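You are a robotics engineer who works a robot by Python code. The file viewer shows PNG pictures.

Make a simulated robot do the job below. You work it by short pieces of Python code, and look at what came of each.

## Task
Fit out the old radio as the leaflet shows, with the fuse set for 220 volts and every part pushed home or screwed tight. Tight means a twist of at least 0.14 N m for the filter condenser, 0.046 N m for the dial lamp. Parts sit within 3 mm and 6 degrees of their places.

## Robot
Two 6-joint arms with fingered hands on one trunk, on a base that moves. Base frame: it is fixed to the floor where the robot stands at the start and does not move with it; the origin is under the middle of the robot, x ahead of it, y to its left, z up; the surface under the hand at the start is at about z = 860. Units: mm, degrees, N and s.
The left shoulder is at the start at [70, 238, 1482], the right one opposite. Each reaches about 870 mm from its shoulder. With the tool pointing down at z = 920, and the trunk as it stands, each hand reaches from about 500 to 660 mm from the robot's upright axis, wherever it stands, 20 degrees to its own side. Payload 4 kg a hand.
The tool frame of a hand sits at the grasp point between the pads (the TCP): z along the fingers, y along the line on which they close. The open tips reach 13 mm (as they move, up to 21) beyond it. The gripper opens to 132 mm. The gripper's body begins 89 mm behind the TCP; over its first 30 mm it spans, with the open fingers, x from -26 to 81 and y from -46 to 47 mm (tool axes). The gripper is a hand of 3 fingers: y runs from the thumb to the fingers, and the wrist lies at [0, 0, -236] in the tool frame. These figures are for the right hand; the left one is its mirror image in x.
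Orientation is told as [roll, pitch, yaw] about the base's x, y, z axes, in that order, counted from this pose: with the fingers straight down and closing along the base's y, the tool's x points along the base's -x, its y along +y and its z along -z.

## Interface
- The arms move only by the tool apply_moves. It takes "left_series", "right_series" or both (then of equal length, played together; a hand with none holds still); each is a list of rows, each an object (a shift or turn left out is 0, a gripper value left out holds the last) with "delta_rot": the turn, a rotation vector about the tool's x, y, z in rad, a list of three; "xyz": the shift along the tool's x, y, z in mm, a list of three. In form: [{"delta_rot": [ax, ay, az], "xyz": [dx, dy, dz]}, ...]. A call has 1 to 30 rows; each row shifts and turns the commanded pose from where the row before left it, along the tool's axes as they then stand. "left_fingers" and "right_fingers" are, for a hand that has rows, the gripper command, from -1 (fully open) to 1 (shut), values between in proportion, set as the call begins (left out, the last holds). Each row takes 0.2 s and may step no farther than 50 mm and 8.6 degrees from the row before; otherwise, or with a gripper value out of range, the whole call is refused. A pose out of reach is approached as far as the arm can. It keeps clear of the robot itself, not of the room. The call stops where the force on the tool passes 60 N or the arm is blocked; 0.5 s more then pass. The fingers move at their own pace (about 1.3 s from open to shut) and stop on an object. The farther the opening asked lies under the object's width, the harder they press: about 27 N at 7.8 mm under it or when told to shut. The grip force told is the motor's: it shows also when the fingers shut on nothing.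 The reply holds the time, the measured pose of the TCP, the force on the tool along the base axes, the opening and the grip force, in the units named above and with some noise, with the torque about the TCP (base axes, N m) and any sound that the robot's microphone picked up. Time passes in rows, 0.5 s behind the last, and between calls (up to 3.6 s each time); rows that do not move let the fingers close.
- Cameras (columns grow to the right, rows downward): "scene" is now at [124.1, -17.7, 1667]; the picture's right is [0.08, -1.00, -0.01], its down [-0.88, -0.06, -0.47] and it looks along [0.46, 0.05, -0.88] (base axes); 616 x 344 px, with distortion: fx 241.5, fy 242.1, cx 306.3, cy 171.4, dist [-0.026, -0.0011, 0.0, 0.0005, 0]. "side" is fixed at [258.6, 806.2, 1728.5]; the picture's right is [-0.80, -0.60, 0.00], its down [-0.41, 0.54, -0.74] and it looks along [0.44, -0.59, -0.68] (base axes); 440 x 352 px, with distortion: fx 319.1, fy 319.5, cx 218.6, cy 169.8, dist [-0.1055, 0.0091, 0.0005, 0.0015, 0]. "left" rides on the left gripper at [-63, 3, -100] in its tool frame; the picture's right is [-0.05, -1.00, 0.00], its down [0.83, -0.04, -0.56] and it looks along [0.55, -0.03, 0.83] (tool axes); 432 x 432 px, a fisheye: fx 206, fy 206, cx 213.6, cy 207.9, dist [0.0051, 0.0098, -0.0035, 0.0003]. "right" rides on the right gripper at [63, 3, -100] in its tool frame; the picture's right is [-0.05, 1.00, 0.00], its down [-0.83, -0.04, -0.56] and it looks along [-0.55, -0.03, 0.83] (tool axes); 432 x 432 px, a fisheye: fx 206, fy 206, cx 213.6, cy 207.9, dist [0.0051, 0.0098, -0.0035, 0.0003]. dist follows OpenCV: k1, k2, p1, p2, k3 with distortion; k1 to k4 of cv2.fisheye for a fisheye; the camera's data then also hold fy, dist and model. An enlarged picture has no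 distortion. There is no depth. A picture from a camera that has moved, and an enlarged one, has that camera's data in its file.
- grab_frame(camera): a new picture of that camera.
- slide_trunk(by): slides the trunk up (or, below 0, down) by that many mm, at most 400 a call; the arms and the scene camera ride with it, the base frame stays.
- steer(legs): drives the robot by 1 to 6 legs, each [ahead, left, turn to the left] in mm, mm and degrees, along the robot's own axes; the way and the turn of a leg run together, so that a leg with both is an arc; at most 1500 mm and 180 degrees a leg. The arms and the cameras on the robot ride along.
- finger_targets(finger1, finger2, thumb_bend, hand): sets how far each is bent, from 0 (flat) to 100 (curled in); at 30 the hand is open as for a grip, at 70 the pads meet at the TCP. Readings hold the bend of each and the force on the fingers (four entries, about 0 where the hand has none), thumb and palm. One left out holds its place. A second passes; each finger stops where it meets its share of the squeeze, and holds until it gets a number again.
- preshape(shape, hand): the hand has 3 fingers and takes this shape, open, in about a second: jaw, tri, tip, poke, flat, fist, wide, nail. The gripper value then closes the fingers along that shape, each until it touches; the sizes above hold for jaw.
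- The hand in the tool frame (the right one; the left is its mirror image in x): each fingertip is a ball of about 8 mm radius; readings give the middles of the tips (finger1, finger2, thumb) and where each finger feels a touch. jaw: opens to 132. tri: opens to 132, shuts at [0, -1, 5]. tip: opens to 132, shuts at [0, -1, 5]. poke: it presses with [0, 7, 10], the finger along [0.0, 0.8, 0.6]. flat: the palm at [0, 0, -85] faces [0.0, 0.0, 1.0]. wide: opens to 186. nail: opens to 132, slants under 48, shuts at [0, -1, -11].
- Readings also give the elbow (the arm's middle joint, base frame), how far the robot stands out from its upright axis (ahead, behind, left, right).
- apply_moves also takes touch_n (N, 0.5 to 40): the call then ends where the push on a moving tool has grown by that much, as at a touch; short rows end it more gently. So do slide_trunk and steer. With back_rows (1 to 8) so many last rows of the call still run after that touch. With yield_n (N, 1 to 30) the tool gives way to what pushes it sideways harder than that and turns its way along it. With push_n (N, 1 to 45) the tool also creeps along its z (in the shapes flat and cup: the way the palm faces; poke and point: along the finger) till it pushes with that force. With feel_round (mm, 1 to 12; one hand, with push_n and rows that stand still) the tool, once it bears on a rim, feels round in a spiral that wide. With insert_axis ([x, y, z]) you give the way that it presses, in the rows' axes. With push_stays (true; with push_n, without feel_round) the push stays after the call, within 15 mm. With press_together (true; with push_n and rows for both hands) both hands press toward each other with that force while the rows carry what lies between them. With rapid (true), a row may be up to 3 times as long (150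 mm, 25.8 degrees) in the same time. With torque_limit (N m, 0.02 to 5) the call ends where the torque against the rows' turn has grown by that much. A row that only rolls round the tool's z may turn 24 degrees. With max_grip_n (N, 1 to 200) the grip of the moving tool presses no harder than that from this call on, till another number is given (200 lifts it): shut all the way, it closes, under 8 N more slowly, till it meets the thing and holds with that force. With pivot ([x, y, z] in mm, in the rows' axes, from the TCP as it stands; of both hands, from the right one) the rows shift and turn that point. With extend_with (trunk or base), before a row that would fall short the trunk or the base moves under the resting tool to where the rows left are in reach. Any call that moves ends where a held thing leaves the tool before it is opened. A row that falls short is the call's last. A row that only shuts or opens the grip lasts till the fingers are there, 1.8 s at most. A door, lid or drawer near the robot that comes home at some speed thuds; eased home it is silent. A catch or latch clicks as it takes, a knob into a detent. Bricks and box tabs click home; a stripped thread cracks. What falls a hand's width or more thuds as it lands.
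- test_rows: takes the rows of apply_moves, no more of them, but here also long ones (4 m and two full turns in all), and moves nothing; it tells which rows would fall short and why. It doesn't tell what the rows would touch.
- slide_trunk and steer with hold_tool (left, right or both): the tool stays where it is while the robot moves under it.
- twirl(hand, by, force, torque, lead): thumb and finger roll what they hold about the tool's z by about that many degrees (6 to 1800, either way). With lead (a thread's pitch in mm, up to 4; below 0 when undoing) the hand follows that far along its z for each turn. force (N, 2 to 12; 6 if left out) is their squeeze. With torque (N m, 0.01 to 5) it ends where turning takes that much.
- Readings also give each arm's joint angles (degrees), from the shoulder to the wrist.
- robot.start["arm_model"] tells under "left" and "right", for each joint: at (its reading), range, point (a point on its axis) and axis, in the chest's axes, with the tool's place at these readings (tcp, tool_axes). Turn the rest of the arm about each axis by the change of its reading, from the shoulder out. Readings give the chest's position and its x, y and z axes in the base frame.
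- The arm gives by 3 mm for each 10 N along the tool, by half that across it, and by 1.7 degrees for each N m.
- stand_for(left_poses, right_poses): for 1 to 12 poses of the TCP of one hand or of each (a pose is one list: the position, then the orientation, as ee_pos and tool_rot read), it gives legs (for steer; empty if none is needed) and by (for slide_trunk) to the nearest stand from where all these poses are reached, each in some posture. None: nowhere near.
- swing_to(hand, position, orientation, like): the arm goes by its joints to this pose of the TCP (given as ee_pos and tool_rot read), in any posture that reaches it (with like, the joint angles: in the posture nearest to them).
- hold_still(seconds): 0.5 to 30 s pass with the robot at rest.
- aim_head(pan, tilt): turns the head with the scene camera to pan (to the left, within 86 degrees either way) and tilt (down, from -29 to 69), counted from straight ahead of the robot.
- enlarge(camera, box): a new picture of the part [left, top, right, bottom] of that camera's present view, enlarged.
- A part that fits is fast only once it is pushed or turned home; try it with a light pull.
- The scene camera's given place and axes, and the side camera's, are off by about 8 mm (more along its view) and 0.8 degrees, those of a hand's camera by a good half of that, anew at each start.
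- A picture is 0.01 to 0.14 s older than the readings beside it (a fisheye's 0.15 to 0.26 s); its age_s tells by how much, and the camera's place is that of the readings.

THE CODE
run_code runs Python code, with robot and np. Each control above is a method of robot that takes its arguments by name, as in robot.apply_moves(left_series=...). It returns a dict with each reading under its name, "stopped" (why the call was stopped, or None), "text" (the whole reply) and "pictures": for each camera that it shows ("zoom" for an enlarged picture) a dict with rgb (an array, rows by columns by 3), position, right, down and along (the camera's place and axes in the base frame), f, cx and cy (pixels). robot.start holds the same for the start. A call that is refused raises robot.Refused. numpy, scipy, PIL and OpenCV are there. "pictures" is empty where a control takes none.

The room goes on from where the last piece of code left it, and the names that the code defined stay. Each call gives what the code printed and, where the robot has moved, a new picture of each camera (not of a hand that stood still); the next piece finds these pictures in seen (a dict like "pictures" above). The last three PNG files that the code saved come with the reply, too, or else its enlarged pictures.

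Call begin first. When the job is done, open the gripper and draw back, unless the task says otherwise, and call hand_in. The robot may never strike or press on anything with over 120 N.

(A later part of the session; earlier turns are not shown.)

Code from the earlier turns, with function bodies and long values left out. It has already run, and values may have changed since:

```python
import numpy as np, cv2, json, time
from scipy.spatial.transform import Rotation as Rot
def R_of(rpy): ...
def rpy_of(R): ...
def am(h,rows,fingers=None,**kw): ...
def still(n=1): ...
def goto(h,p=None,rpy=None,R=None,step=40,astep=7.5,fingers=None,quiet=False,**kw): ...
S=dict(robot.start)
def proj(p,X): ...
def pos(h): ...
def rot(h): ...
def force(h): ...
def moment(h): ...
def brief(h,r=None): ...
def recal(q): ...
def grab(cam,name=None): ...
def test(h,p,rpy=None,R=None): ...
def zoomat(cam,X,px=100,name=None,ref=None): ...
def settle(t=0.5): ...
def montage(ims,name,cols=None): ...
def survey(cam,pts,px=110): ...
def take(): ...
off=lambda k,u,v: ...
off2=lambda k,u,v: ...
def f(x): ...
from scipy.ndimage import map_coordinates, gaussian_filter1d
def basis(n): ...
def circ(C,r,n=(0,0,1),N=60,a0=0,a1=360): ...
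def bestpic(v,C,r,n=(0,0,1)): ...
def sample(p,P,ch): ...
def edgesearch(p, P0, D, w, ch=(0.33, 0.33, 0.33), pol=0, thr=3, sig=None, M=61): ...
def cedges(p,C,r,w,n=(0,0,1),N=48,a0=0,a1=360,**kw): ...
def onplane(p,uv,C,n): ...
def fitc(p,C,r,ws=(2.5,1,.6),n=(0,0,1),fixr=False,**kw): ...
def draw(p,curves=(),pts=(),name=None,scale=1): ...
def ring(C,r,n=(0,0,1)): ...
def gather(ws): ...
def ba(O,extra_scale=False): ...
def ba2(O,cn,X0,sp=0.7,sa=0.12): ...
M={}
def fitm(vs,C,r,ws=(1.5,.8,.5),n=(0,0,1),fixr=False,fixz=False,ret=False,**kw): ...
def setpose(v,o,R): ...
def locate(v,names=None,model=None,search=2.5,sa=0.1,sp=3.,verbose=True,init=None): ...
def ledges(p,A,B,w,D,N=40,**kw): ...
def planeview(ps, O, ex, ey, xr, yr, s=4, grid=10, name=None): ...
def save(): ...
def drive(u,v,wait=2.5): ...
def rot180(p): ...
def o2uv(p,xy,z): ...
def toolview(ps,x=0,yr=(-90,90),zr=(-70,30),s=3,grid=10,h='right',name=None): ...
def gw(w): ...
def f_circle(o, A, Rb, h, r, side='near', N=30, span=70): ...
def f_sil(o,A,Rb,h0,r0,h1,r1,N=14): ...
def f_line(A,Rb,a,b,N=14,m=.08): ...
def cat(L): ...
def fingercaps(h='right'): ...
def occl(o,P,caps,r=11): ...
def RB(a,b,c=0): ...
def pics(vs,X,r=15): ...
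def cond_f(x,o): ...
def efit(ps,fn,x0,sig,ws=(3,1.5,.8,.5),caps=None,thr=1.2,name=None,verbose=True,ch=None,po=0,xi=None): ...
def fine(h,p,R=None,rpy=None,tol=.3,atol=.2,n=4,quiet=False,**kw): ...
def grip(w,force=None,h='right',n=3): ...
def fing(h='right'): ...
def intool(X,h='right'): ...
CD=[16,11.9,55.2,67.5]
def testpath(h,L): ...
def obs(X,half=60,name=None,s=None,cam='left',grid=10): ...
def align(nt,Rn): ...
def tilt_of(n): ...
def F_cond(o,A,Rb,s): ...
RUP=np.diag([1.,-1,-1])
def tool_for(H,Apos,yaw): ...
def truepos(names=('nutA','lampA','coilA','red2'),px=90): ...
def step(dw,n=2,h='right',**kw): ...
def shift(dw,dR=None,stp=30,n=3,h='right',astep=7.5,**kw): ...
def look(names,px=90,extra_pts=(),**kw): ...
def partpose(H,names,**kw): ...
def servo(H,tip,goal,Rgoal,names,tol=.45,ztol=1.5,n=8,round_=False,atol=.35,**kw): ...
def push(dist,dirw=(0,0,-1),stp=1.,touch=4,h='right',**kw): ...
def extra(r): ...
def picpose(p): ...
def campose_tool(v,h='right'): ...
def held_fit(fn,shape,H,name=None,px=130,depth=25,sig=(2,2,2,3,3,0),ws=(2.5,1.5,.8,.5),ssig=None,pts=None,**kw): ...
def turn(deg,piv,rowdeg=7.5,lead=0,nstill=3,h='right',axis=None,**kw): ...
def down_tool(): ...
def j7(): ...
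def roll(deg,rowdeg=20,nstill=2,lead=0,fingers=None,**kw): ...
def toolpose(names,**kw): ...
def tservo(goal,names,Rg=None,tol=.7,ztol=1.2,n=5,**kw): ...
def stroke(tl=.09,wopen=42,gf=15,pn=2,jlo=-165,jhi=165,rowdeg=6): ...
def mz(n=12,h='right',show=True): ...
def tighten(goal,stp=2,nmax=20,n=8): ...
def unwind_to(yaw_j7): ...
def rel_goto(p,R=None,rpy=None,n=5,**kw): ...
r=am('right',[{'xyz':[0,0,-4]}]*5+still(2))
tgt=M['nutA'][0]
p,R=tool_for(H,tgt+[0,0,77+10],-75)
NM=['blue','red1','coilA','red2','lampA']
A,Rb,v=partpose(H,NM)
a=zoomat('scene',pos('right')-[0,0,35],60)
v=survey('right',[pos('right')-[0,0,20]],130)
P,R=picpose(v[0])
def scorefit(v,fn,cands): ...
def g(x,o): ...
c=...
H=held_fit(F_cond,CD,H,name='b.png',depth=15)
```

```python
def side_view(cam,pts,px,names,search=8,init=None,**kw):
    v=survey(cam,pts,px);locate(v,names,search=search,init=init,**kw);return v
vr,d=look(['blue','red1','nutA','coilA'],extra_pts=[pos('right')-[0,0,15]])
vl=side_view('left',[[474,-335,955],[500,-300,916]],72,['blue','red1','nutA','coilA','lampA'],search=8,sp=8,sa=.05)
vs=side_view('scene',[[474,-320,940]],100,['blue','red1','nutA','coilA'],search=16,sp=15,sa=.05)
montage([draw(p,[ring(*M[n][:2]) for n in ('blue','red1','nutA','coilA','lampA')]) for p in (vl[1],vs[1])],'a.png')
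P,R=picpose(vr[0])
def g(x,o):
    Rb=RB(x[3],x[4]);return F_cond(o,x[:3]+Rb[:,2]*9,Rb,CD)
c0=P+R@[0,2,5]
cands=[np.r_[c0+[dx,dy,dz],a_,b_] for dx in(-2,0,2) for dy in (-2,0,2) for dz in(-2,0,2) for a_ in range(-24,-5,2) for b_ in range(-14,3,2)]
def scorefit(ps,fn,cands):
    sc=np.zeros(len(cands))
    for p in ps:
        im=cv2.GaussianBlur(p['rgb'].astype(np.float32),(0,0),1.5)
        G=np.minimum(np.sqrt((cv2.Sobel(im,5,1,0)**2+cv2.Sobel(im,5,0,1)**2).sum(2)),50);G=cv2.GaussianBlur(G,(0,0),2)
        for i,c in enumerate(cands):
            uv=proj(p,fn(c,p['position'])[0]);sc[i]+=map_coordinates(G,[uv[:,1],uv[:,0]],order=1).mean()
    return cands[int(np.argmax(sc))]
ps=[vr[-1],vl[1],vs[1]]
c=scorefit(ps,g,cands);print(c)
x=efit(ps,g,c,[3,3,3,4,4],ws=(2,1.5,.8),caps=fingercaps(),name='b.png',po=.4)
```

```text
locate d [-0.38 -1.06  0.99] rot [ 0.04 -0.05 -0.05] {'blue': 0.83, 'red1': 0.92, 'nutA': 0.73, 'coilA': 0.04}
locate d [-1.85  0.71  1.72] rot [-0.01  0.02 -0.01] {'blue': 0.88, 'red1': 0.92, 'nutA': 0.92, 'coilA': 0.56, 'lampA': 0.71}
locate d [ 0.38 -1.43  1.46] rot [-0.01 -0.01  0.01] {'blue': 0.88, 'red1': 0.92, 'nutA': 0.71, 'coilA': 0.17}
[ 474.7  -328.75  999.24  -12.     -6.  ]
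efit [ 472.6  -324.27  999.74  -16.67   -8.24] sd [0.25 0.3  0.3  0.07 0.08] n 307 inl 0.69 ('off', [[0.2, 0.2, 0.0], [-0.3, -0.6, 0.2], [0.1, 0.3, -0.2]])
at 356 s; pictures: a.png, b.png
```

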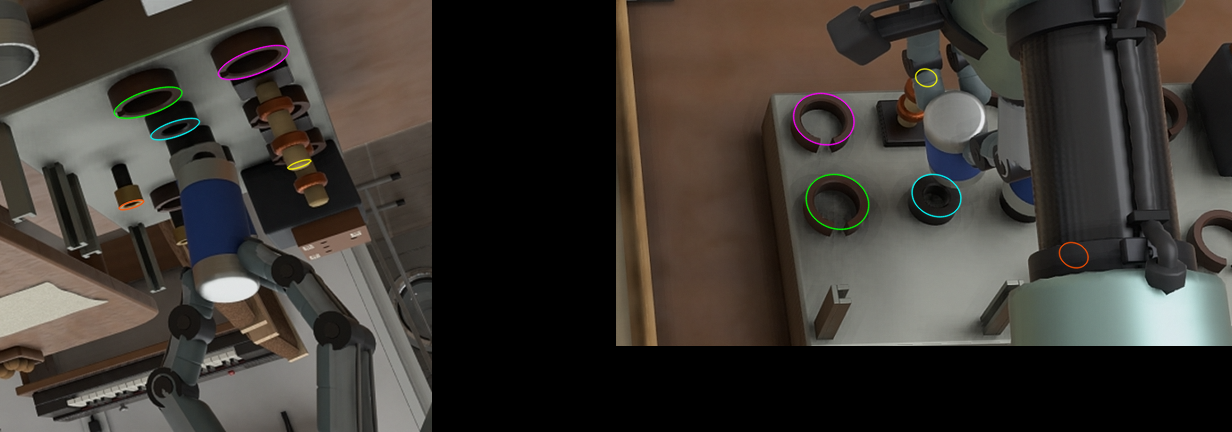

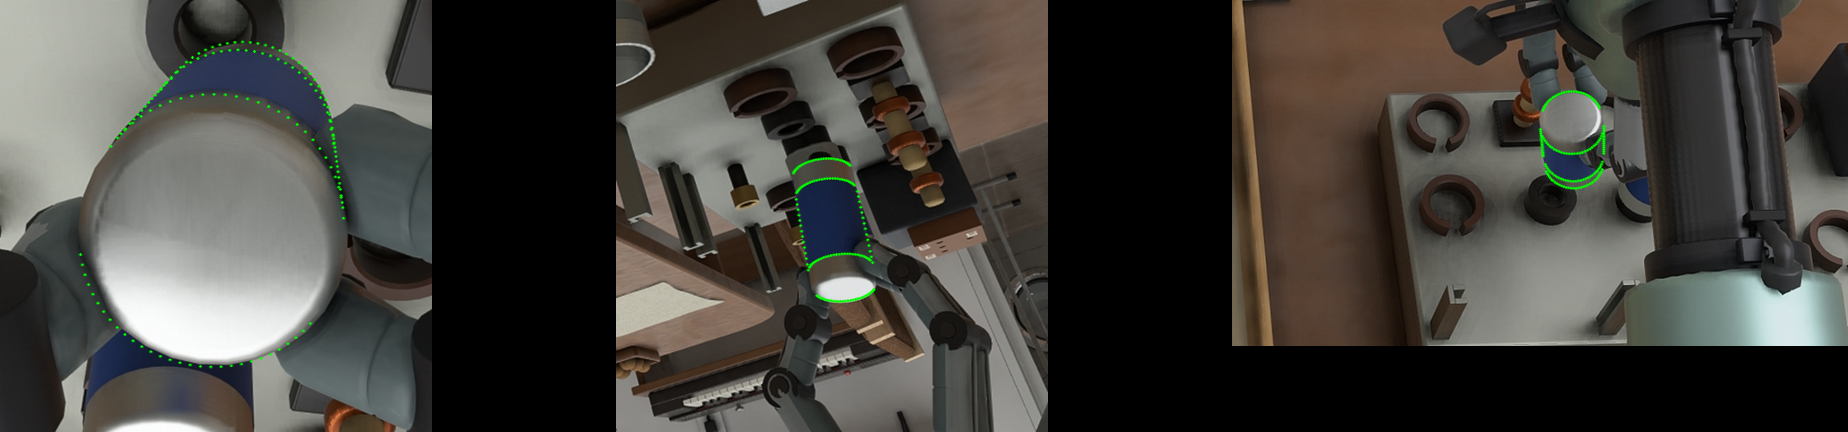

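```python
Rb=RB(x[3],x[4]);A=x[:3]+Rb[:,2]*9
H=(R.T@(A-P),R.T@Rb);print(H[0],H[1][:,2]*57.3)
p,Rg=tool_for(H,tgt+[0,0,77+14],-38);print(p,rpy_of(Rg),test('right',p,R=Rg))
rel_goto(p,Rg,stp=10,astep=4,touch_n=4);settle(1)
def multi_fit(H,fn,shape,names,depth=35,lnames=None,name=None,use_scene=True,sig=(2,2,2,3,3,0),ws=(2,1.2,.7),px=120,lpx=72,pts=None):
    P,R=picpose(grab('right'));X=P+R@(H[0]+H[1]@[0,0,-depth])
    ex=[P+R@(H[0]+H[1]@np.array(q,float)) for q in (pts or [[0,0,-depth*.6]])]
    vr=survey('right',[M[n][0] for n in names],90);b=vr[0];zs=[zoomat('right',q,px,ref=b) for q in ex];vr+=zs
    locate(vr,names,verbose=False);P,R=picpose(vr[0]);ps=list(zs)
    lnames=lnames or names
    vl=survey('left',[X,np.mean([M[n][0] for n in lnames],0)],lpx);locate(vl,lnames,search=4,init=[-1.5,.7,1.5],sp=8,sa=.05,verbose=True);ps.append(vl[1])
    if use_scene:
        vs=survey('scene',[X,np.mean([M[n][0] for n in lnames],0)],100);locate(vs,lnames,search=4,init=[.4,-1.4,1.5],sp=15,sa=.05,verbose=True);ps.append(vs[1])
    a,Rh=H
    def g(x,o): return fn(o,P+R@(a+x[:3]),R@Rh@RB(*x[3:6]),shape)
    x=efit(ps,g,[0]*6,sig,ws=ws,caps=fingercaps(),name=name,po=.3)
    H=(a+x[:3],Rh@RB(*x[3:6]));A=P+R@H[0];Rb=R@H[1]
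    print('in hand',H[0].round(2),'axis',(H[1][:,2]*57.3).round(2),'world',A.round(2),'tilt',(Rb[:2,2]*57.3).round(2))
    return H,A,Rb
H,A,Rb=multi_fit(H,F_cond,CD,['blue','red1','nutA','coilA','lampA'],name='a.png');print('tip',A+Rb@[0,0,-77]-tgt)
```

```text
[ 8.3   1.35 -5.27] [ 10.4   -2.13 -56.31]
[ 478.86 -341.35 1000.29] [ -2.17  10.46 -38.2 ] every row is in reach
right t 360.0 pos [ 477.7 -340.3 1000.3] rot [ -1.9  10.6 -38.4] F [0.5 0.2 0.4] M [-0.02  0.01 -0.01] w 20.7 g 14.9 stop None
   | right_mean force: [0.14, 0.07, -0.75]
locate d [-1.92  0.28  1.54] rot [ 0.    0.02 -0.03] {'blue': 0.85, 'red1': 0.96, 'nutA': 0.88, 'coilA': 0.5, 'lampA': 0.71}
locate d [ 2.3  -2.45  8.41] rot [ 0.   -0.01 -0.01] {'blue': 0.58, 'red1': 0.69, 'nutA': 0.73, 'lampA': 0.69}
efit [ 0.77  0.26  0.58 -0.48 -0.08  0.  ] sd [0.23 0.21 0.22 0.08 0.09] n 257 inl 0.7 ('off', [[-0.2, 0.3, -0.6], [-0.3, -0.5, 0.3], [0.6, 0.1, 0.3]])
in hand [ 9.08  1.61 -4.69] axis [ 10.87  -2.07 -56.22] world [ 472.92 -335.96 1006.4 ] tilt [-0.54 -0.09]
tip [-0.49 -0.17 13.48]
at 361 s; pictures: scene, right, side, a.png
```

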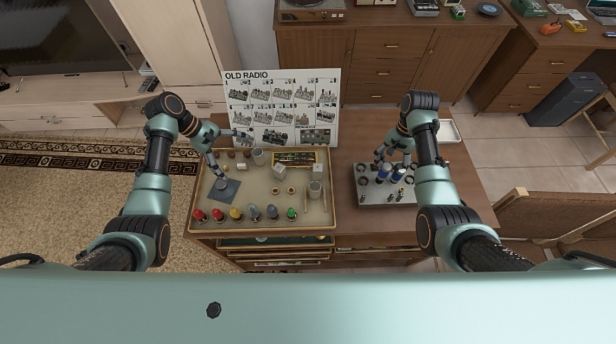

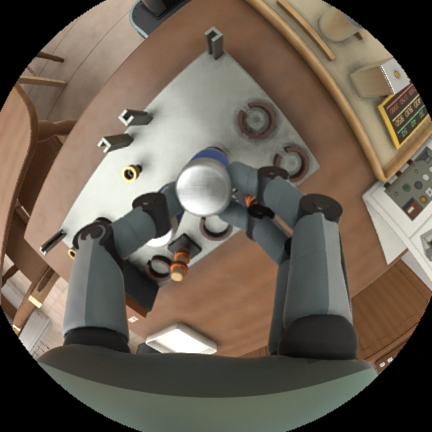

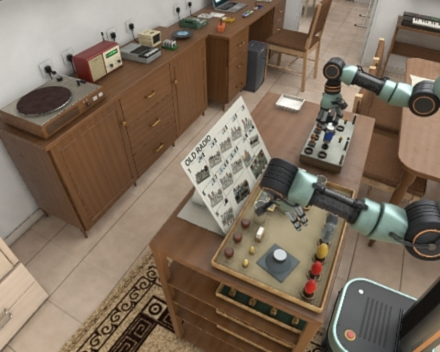

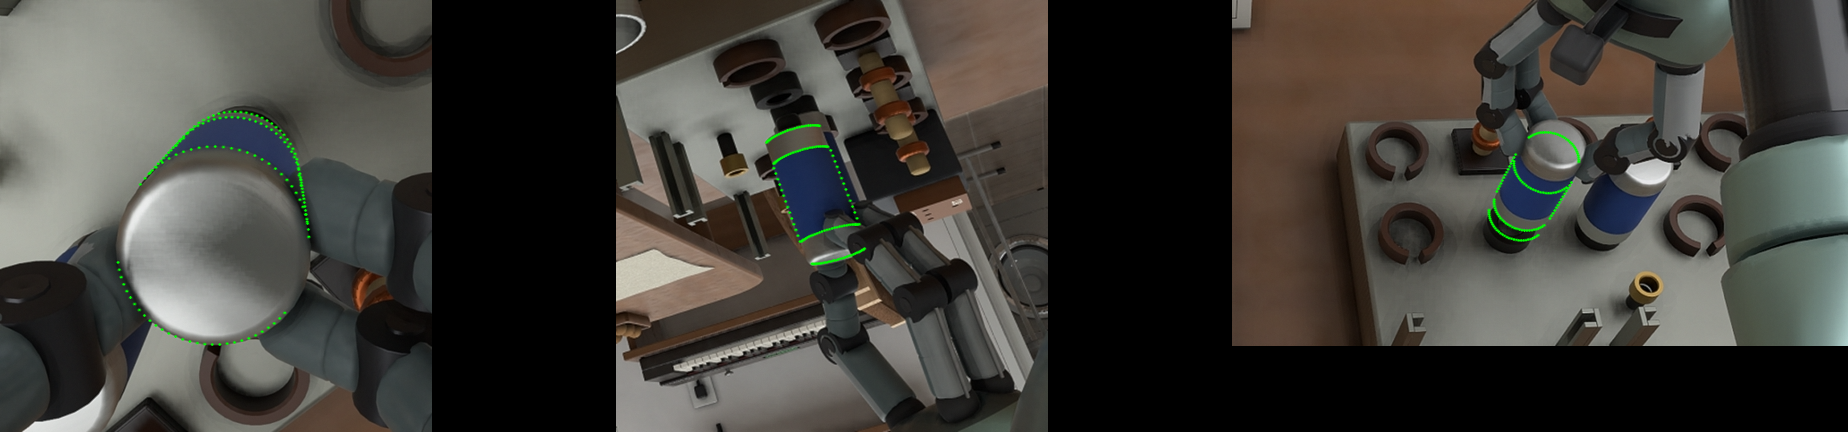

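```python
NM=['blue','red1','nutA','lampA']
shift([.6,.1,-11],Rot.from_euler('y',.4,degrees=True).as_matrix(),stp=4,n=5)
A,Rb,v=partpose(H,NM);e=A+Rb@[0,0,-77]-tgt;print('tip',e,Rb[:2,2]*57.3)
if np.linalg.norm(e[:2])>1.0:
    shift(np.r_[-.6*e[:2],0],n=5);A,Rb,v=partpose(H,NM);e=A+Rb@[0,0,-77]-tgt;print('tip',e)
push(9,touch=3.5)
H,A,Rb=multi_fit(H,F_cond,CD,['blue','red1','nutA','coilA','lampA'],name='b.png',use_scene=False);print('tip',A+Rb@[0,0,-77]-tgt)
obs(tgt+[0,0,10],30,'a.png');
```

```text
locate d [-0.07 -1.37  0.14] rot [ 0.02 -0.01 -0.01] {'blue': 0.77, 'red1': 0.62, 'nutA': 0.31, 'lampA': 1.0}
tip [ 1.44 -0.41  2.  ] [-0.54 -0.04]
locate d [-0.7  -1.43  0.21] rot [-0.01  0.07  0.1 ] {'blue': 0.79, 'red1': 0.65, 'nutA': 0.21, 'lampA': 1.0}
tip [-0.23 -0.42  1.59]
right t 365.8 pos [ 478.3 -340.6  985. ] rot [ -1.9  10.6 -38.4] F [ 0.3  2.  -1.4] M [ 0.01 -0.02  0.  ] w 20.6 g 15.1 stop stopped in row 7 (right hand): the force on the tool changed by as much as was asked; the commanded pose now lies on the row's line, as far along as the tool got
   | stopped in row 7 (right hand): the force on the tool changed by as much as was asked; the commanded pose now lies on the row's line, as far along as the tool got
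locate d [-1.    2.06 -0.46] rot [ 0.01  0.04 -0.02] {'blue': 0.92, 'red1': 0.94, 'nutA': 0.4, 'coilA': 0.4, 'lampA': 0.71}
efit [ 0.24  0.6  -0.27  0.25  0.41  0.  ] sd [0.26 0.28 0.24 0.08 0.1 ] n 192 inl 0.75 ('off', [[0.0, 0.5, -0.5], [-0.0, -0.5, 0.5]])
in hand [ 9.32  2.21 -4.95] axis [ 10.53  -1.74 -56.3 ] world [ 473.9  -335.14  991.73] tilt [-0.09 -0.01]
tip [-0.12  0.54 -1.19]
at 366 s; pictures: scene, right, side, b.png, a.png
```

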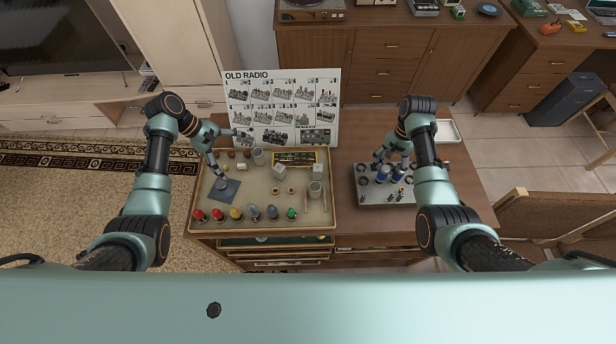

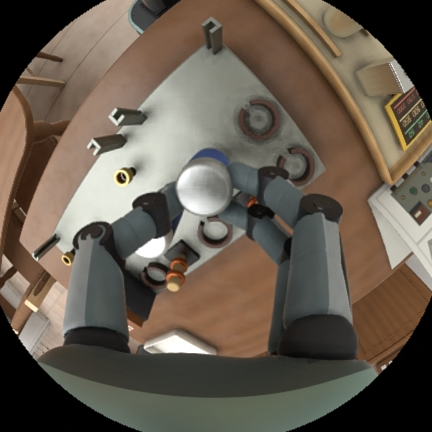

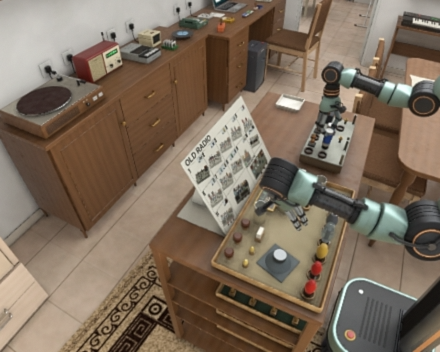

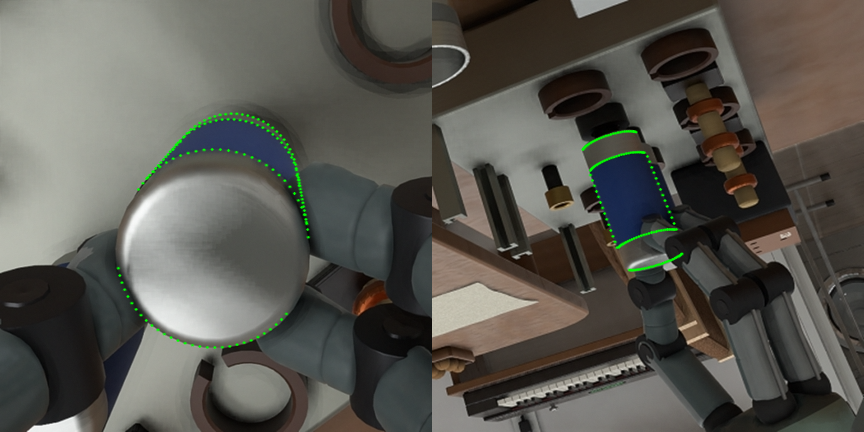

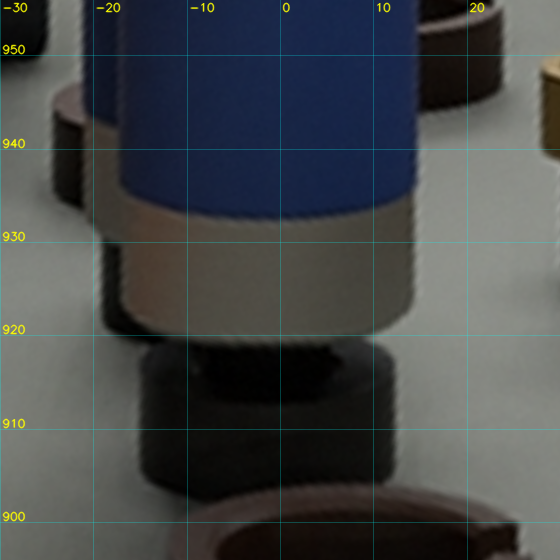

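```python
r=turn(80,H[0],rowdeg=4,axis=down_tool(),push_n=2.5,torque_limit=0.1)
i1=obs(tgt+[0,0,10],30)
r=push(4,dirw=(0,0,1),stp=.5,touch=4.5)
i2=obs(tgt+[0,0,10],30);montage([i1,i2],'a.png');fing()
```

```text
right t 370.6 pos [ 469.7 -341.1  982.8] rot [  -2.    10.5 -118.7] F [ 6.  -1.7  2.1] M [ 0.01 -0.1   0.01] w 20.8 g 15.2 stop None
   | right_mean force: [5.53, -1.13, 2.22]
right t 372.4 pos [ 469.7 -340.8  984.3] rot [  -2.    10.7 -118.9] F [ 3.8  0.5 -2.6] M [-0.02 -0.04  0.01] w 20.5 g 15.0 stop stopped in row 6 (right hand): the force on the tool changed by as much as was asked; the commanded pose now lies on the row's line, as far along as the tool got
   | stopped in row 6 (right hand): the force on the tool changed by as much as was asked; the commanded pose now lies on the row's line, as far along as the tool got
tip w 20.5 bend [63.0, 66.0, 65.0] tips [[11.6, 20.0, 4.6], [-12.3, 15.2, 4.4], [0.6, -16.6, 4.4]] ff [11.6, 3.0, 0.0, 0.0, 9.5, 0.0] g 15.0
at 372 s; pictures: scene, right, side, a.png
```

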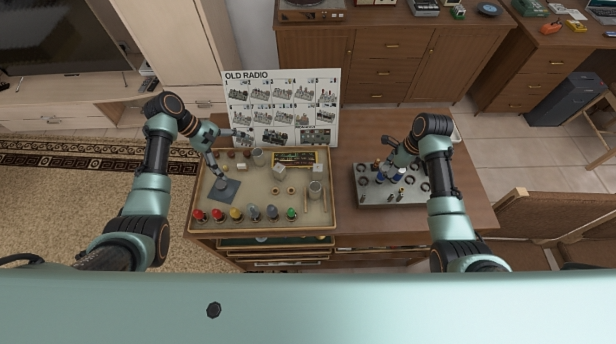

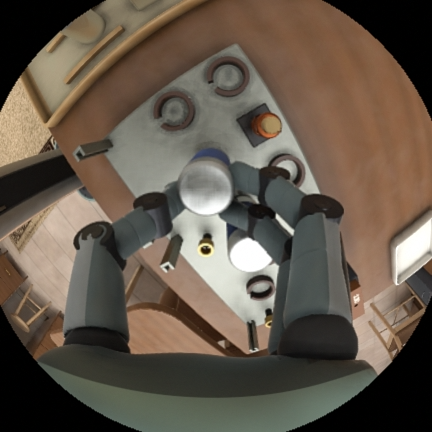

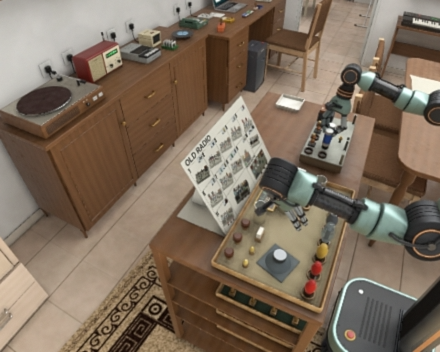

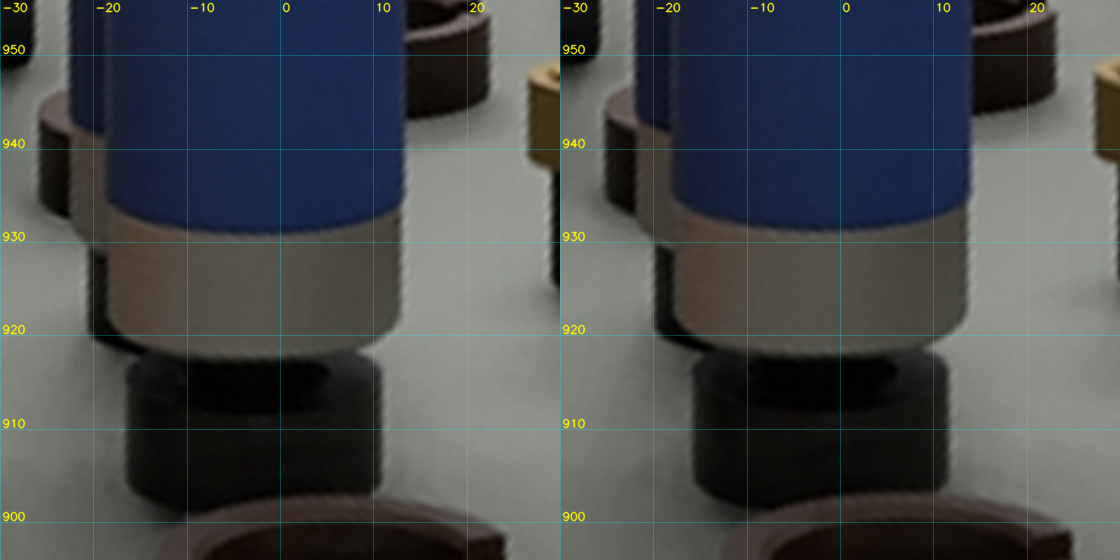

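```python
step([0,0,-1]);grip(42,n=4);brief('right')
shift([0,0,24],stp=8,n=1,touch_n=4)
rel_goto(tgt+[0,0,95],rpy=[0,0,-36])
NM=['blue','red1','lampA','red2','coilA']
tservo(tgt+[0,0,90],NM,ztol=3)
shift([0,0,-20],stp=5,n=4,touch_n=3);brief('right')
tservo(tgt+[0,0,70.5],NM,n=3,tol=.9)
grip(None,15,n=7);brief('right');fing();print(j7())
im=obs(tgt+[0,0,55],50,'a.png')
```

```text
right t 375.2 pos [ 468.9 -340.8  985.8] rot [  -1.9   10.8 -118.8] F [-1.1  1.  -0.1] M [ 0.03 -0.02  0.01] w 41.2 g 0.0 stop None
right t 380.0 pos [ 474.1 -335.  1009.9] rot [  0.5   0.2 -36.1] F [ 0.3  0.1 -0.2] M [ 0.01 -0.    0.01] w 41.2 g 0.1 stop None
   | right_mean force: [-0.12, 0.03, -0.14]
 tservo [-0.55  1.1  -5.14] [-0.58  0.16  0.  ]
 tservo [-0.49  0.11  0.38] [0.3  0.13 0.  ]
 tservo [0.24 0.11 0.45] [-0.32  0.1   0.  ]
 tservo [-0.03  0.39 -0.53] [0.13 0.04 0.  ]
right t 385.7 pos [ 475.1 -333.6  985.4] rot [ -0.2  -0.1 -36.2] F [ 0.5 -0.3  0. ] M [-0.02 -0.04  0.  ] w 41.2 g 0.0 stop None
 tservo [-0.11  0.08  0.47] [0.12 0.03 0.  ]
right t 387.9 pos [ 475.2 -333.6  985.2] rot [ -0.2  -0.1 -36.2] F [-0.2  0.   0.6] M [-0.01 -0.04  0.01] w 23.0 g 10.9 stop None
tip w 23.0 bend [65.0, 64.0, 61.0] tips [[11.9, 16.2, 5.6], [-12.4, 17.2, 5.1], [-0.4, -23.9, 4.2]] ff [5.3, 4.4, 0.0, 0.1, 9.6, 0.1] g 10.9
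-54.3
at 388 s; pictures: scene, right, side, a.png
```

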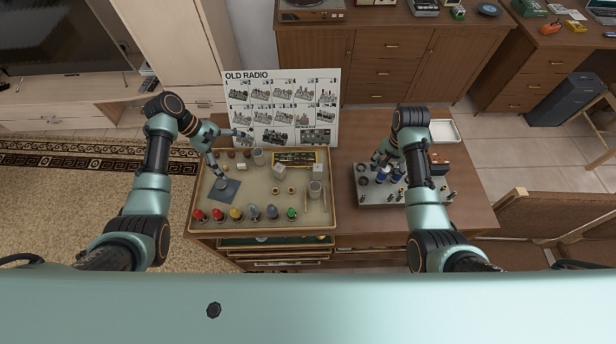

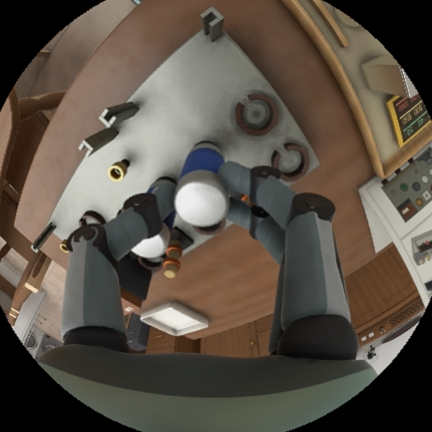

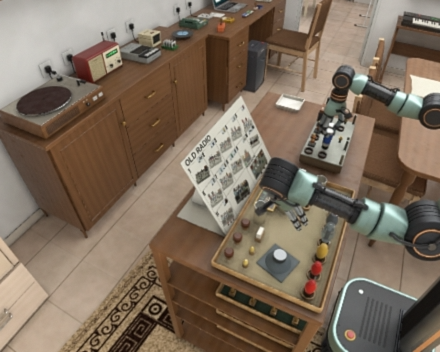

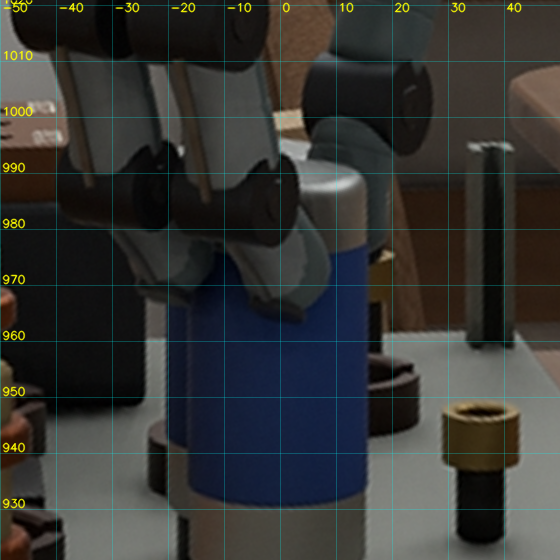

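```python
def strokes(nmax,jlo,jhi,tl,wopen,gf,lead,rowdeg=5,first=True):
    tot=0
    for k in range(nmax):
        if k or not first:
            grip(wopen,n=3)
            r=roll(jlo-j7(),touch_n=4,nstill=1)
            if r['stopped']: print('unwind stopped');brief('right');extra(r);return 'bump'
            grip(None,gf,n=8)
        j=j7();r=roll(jhi-j,rowdeg=rowdeg,lead=lead,torque_limit=tl);tot+=j7()-j
        print(k,'tot',round(tot),'z',round(pos('right')[2],1),'F',force('right').round(1),'Mz',moment('right')[2].round(2),'w',S['right_width'],r['stopped'] or '')
        if any(w in r['text'] for w in('sound','heard','crack')): print(r['text'])
        if r['stopped']: return 'stop'
strokes(14,-54,31,.09,38,15,2.0)
mz(6);obs(tgt+[0,0,10],30,'a.png');
```

```text
0 tot 85 z 984.7 F [ 2.6 -0.4  0.1] Mz 0.04 w 22.9 
1 tot 170 z 985.1 F [ 2.4 -1.1 -0.7] Mz 0.05 w 23.0 
2 tot 256 z 984.4 F [-1.3 -1.7  0.6] Mz 0.08 w 24.3 
3 tot 341 z 984.2 F [ 4.6 -1.8  0.1] Mz 0.05 w 23.7 
4 tot 426 z 985.5 F [ 2.6 -1.3 -1.2] Mz 0.05 w 23.8 
5 tot 511 z 984.5 F [ 1.5 -4.1  1.2] Mz 0.01 w 23.7 
6 tot 597 z 985.5 F [ 2.6 -2.  -0.3] Mz 0.03 w 23.6 
7 tot 682 z 984.4 F [ 0.3 -2.9  0.8] Mz 0.01 w 23.7 
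8 tot 766 z 984.8 F [ 3.8  1.3 -0.3] Mz 0.04 w 23.3 
9 tot 851 z 985.6 F [ 2.2 -1.4 -1.2] Mz 0.05 w 23.6 
10 tot 936 z 983.7 F [ 2.8 -2.1 -0.5] Mz 0.02 w 24.3 
11 tot 989 z 985.4 F [ 3.7  2.1 -0.1] Mz 0.0 w 24.8 stopped in row 12 (right hand): the torque grew by the amount asked; the commanded pose is now the measured one
 Mz 0.007 +- 0.006 Mxy [-0.   -0.05] F [3.8 1.3 1.1] j7 -1.0 yaw -89.6
at 501 s; pictures: scene, right, side, a.png
```

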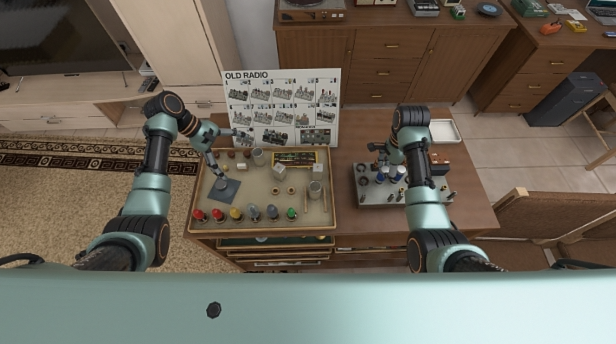

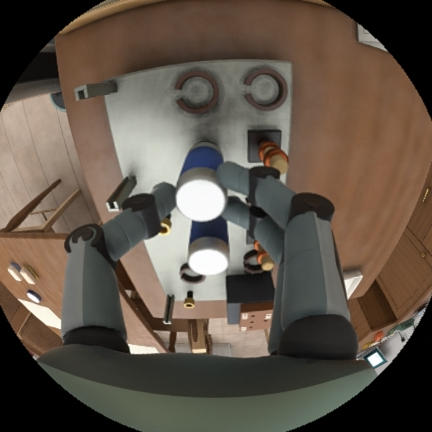

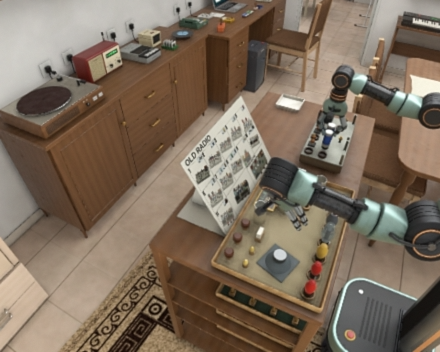

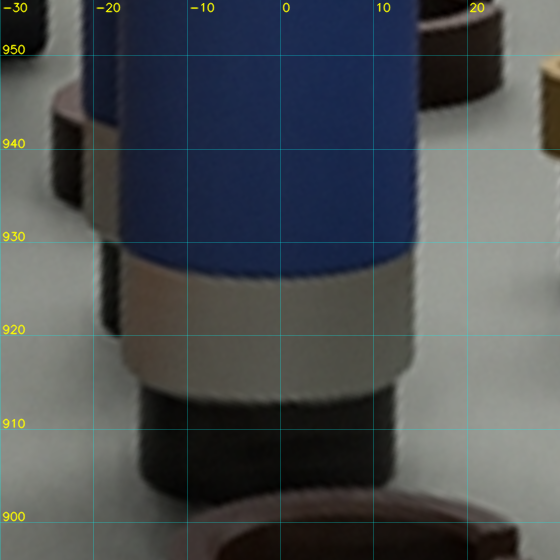

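```python
grip(38,n=3);shift([0,0,-6],stp=3,n=4);grip(None,15,n=10);brief('right');fing();mz(6)
m=tighten(.19,1.5,15)
```

```text
right t 507.5 pos [ 474.6 -335.6  979.6] rot [ -0.1  -0.2 -89.5] F [ 0.3 -1.5  0.2] M [-0.05 -0.05 -0.03] w 24.9 g 15.0 stop None
tip w 24.9 bend [65.0, 65.0, 61.0] tips [[12.3, 16.2, 4.9], [-11.7, 17.2, 5.3], [-0.1, -22.8, 4.0]] ff [6.7, 7.2, 0.0, 0.0, 13.4, 0.0] g 15.0
 Mz -0.028 +- 0.005 Mxy [-0.02 -0.04] F [ 1.2 -1.6  0. ] j7 -1.1 yaw -89.5
 Mz 0.054 +- 0.005 Mxy [-0.01 -0.03] F [ 0.6 -1.5  1. ] j7 0.3 yaw -90.9
 Mz 0.135 +- 0.006 Mxy [ 0.01 -0.01] F [ 2.3 -0.9  1.7] j7 1.8 yaw -92.4
 Mz 0.156 +- 0.004 Mxy [ 0. -0.] F [ 2.4 -1.6  0.6] j7 3.3 yaw -93.8
 Mz 0.158 +- 0.008 Mxy [-0.   -0.01] F [-0.3 -2.2  1.3] j7 4.7 yaw -95.3
 Mz 0.159 +- 0.006 Mxy [0.01 0.01] F [ 2.  -1.7  0.8] j7 6.1 yaw -96.7
 Mz 0.179 +- 0.008 Mxy [-0.    0.01] F [ 0.1 -1.5  0.2] j7 7.5 yaw -98.3
 Mz 0.185 +- 0.004 Mxy [-0.01 -0.01] F [ 2.8 -1.2  0. ] j7 9.0 yaw -99.7
 Mz 0.214 +- 0.007 Mxy [0.01 0.01] F [-0.6 -1.2  0.2] j7 10.8 yaw -101.4
at 550 s; pictures: scene, right, side
```

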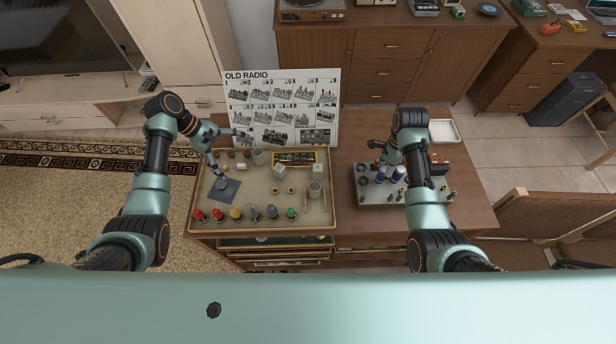

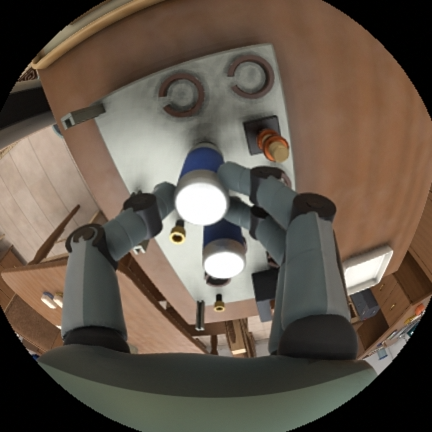

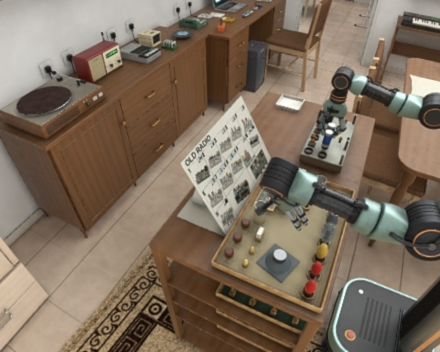

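```python
grip(42,n=4);shift([0,0,30],stp=10,n=1)
rel_goto(M['nutB'][0]+[0,0,92],rpy=[0,0,-85])
tservo(M['nutB'][0]+[0,0,88],['blue','red1','lampA','red2','coilA'],ztol=3,tol=.9)
shift([0,0,-25],stp=5,n=4,touch_n=3);brief('right')
grip(None,15,n=10);brief('right');fing();mz(6)
m=tighten(.205,1.5,8)
grip(46,n=4);shift([0,0,45],stp=10,n=1);brief('right')
obs(M['nutB'][0]+[0,0,35],60,'a.png');
```

```text
right t 554.5 pos [ 477.2 -387.9 1007. ] rot [  0.    0.1 -85. ] F [0.6 0.3 0.6] M [ 0.01  0.01 -0.02] w 42.4 g 0.1 stop None
   | right_mean force: [0.13, -0.05, 0.2]
 tservo [-0.56  0.51 -4.17] [ 0.02 -0.08  0.  ]
 tservo [ 0.33 -1.02 -0.42] [ 0.02 -0.01  0.  ]
 tservo [ 0.04  0.29 -0.27] [ 0.02 -0.04  0.  ]
right t 559.1 pos [ 476.5 -389.4  978.3] rot [  0.    0.1 -85. ] F [-0.9 -0.1 -0.4] M [ 0.03 -0.01 -0.03] w 42.4 g 0.1 stop None
right t 562.1 pos [ 476.6 -389.3  978.3] rot [ -0.1   0.  -85. ] F [ 0.4  0.2 -0.1] M [-0.04  0.03 -0.02] w 24.5 g 10.4 stop None
tip w 24.5 bend [64.0, 64.0, 61.0] tips [[12.2, 18.5, 5.5], [-11.9, 17.8, 4.7], [0.5, -22.9, 3.9]] ff [4.3, 5.1, 0.0, 0.0, 9.2, 0.1] g 10.4
 Mz -0.013 +- 0.007 Mxy [-0.01  0.  ] F [ 0.7 -1.  -0.5] j7 -7.0 yaw -85.0
 Mz 0.056 +- 0.005 Mxy [-0.   -0.03] F [-1.4 -0.4  0.8] j7 -5.7 yaw -86.5
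 Mz 0.144 +- 0.008 Mxy [ 0.01 -0.02] F [-1.7 -0.7 -0.8] j7 -4.5 yaw -87.5
 Mz 0.208 +- 0.006 Mxy [ 0.01 -0.01] F [-0.1 -3.  -0.7] j7 -3.1 yaw -89.0
right t 583.6 pos [ 476.9 -388.5 1023.4] rot [ -0.1   0.  -89.4] F [-0.3  0.1 -0.1] M [-0.01  0.   -0.01] w 45.9 g 0.0 stop None
at 584 s; pictures: scene, right, side, a.png
```

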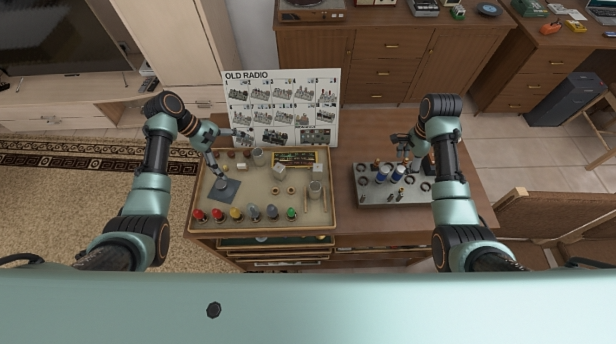

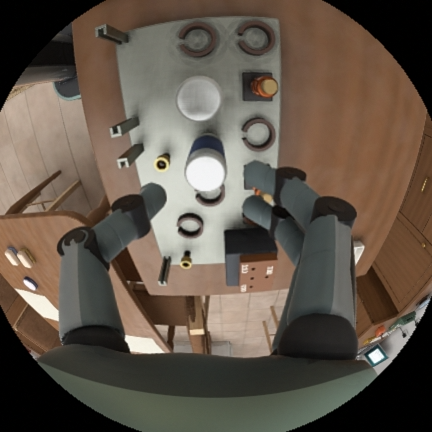

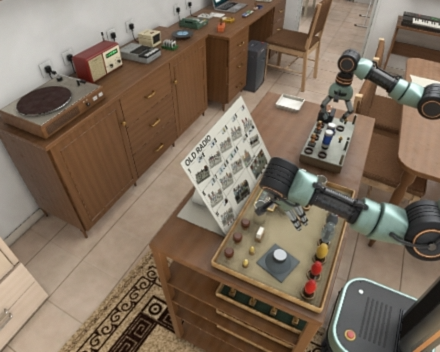

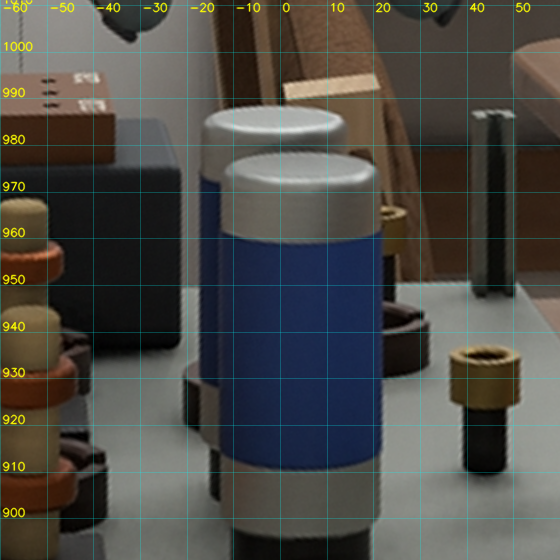

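```python
goto('right',[480,-300,1040],[0,0,-90],quiet=True);settle(1)
ims=[]
def handside(x=0):
    b=grab('left');z=zoomat('left',pos('right')+[0,0,35],80,ref=b);R=rot('right')
    return planeview([z,b],pos('right')+R[:,0]*x,R[:,1],-R[:,2],(-85,85),(-20,110),4,10)
for w in (46,14):
    grip(w,n=5);fing();ims.append(handside(10))
goto('right',[480,-300,1040],[0,0,-180],quiet=True);settle(1)
b=grab('left');z=zoomat('left',pos('right')+[0,0,35],80,ref=b);R=rot('right')
ims.append(planeview([z,b],pos('right'),R[:,0],-R[:,2],(-85,85),(-20,110),4,10))
goto('right',[480,-300,1040],[0,0,-90],quiet=True);goto('right',[480,-300,1040],[0,0,0],quiet=True);settle(1)
b=grab('left');z=zoomat('left',pos('right')+[0,0,35],80,ref=b);R=rot('right')
ims.append(planeview([z,b],pos('right')+R[:,1]*20,R[:,0],-R[:,2],(-85,85),(-20,110),4,10))
montage(ims,'a.png',2)
```

```text
tip w 45.9 bend [56.0, 56.0, 56.0] tips [[12.2, 31.3, 4.9], [-12.0, 31.2, 5.4], [-0.3, -31.5, 3.7]] ff [0.1, 0.1, 0.0, 0.0, 0.0, 0.0] g 0.0
tip w 14.2 bend [66.0, 66.0, 66.0] tips [[12.3, 14.3, 5.2], [-12.0, 15.7, 5.1], [0.3, -16.6, 3.4]] ff [0.0, 0.1, 0.1, 0.0, 0.0, 0.0] g 0.0
at 600 s; pictures: scene, right, side, a.png
```

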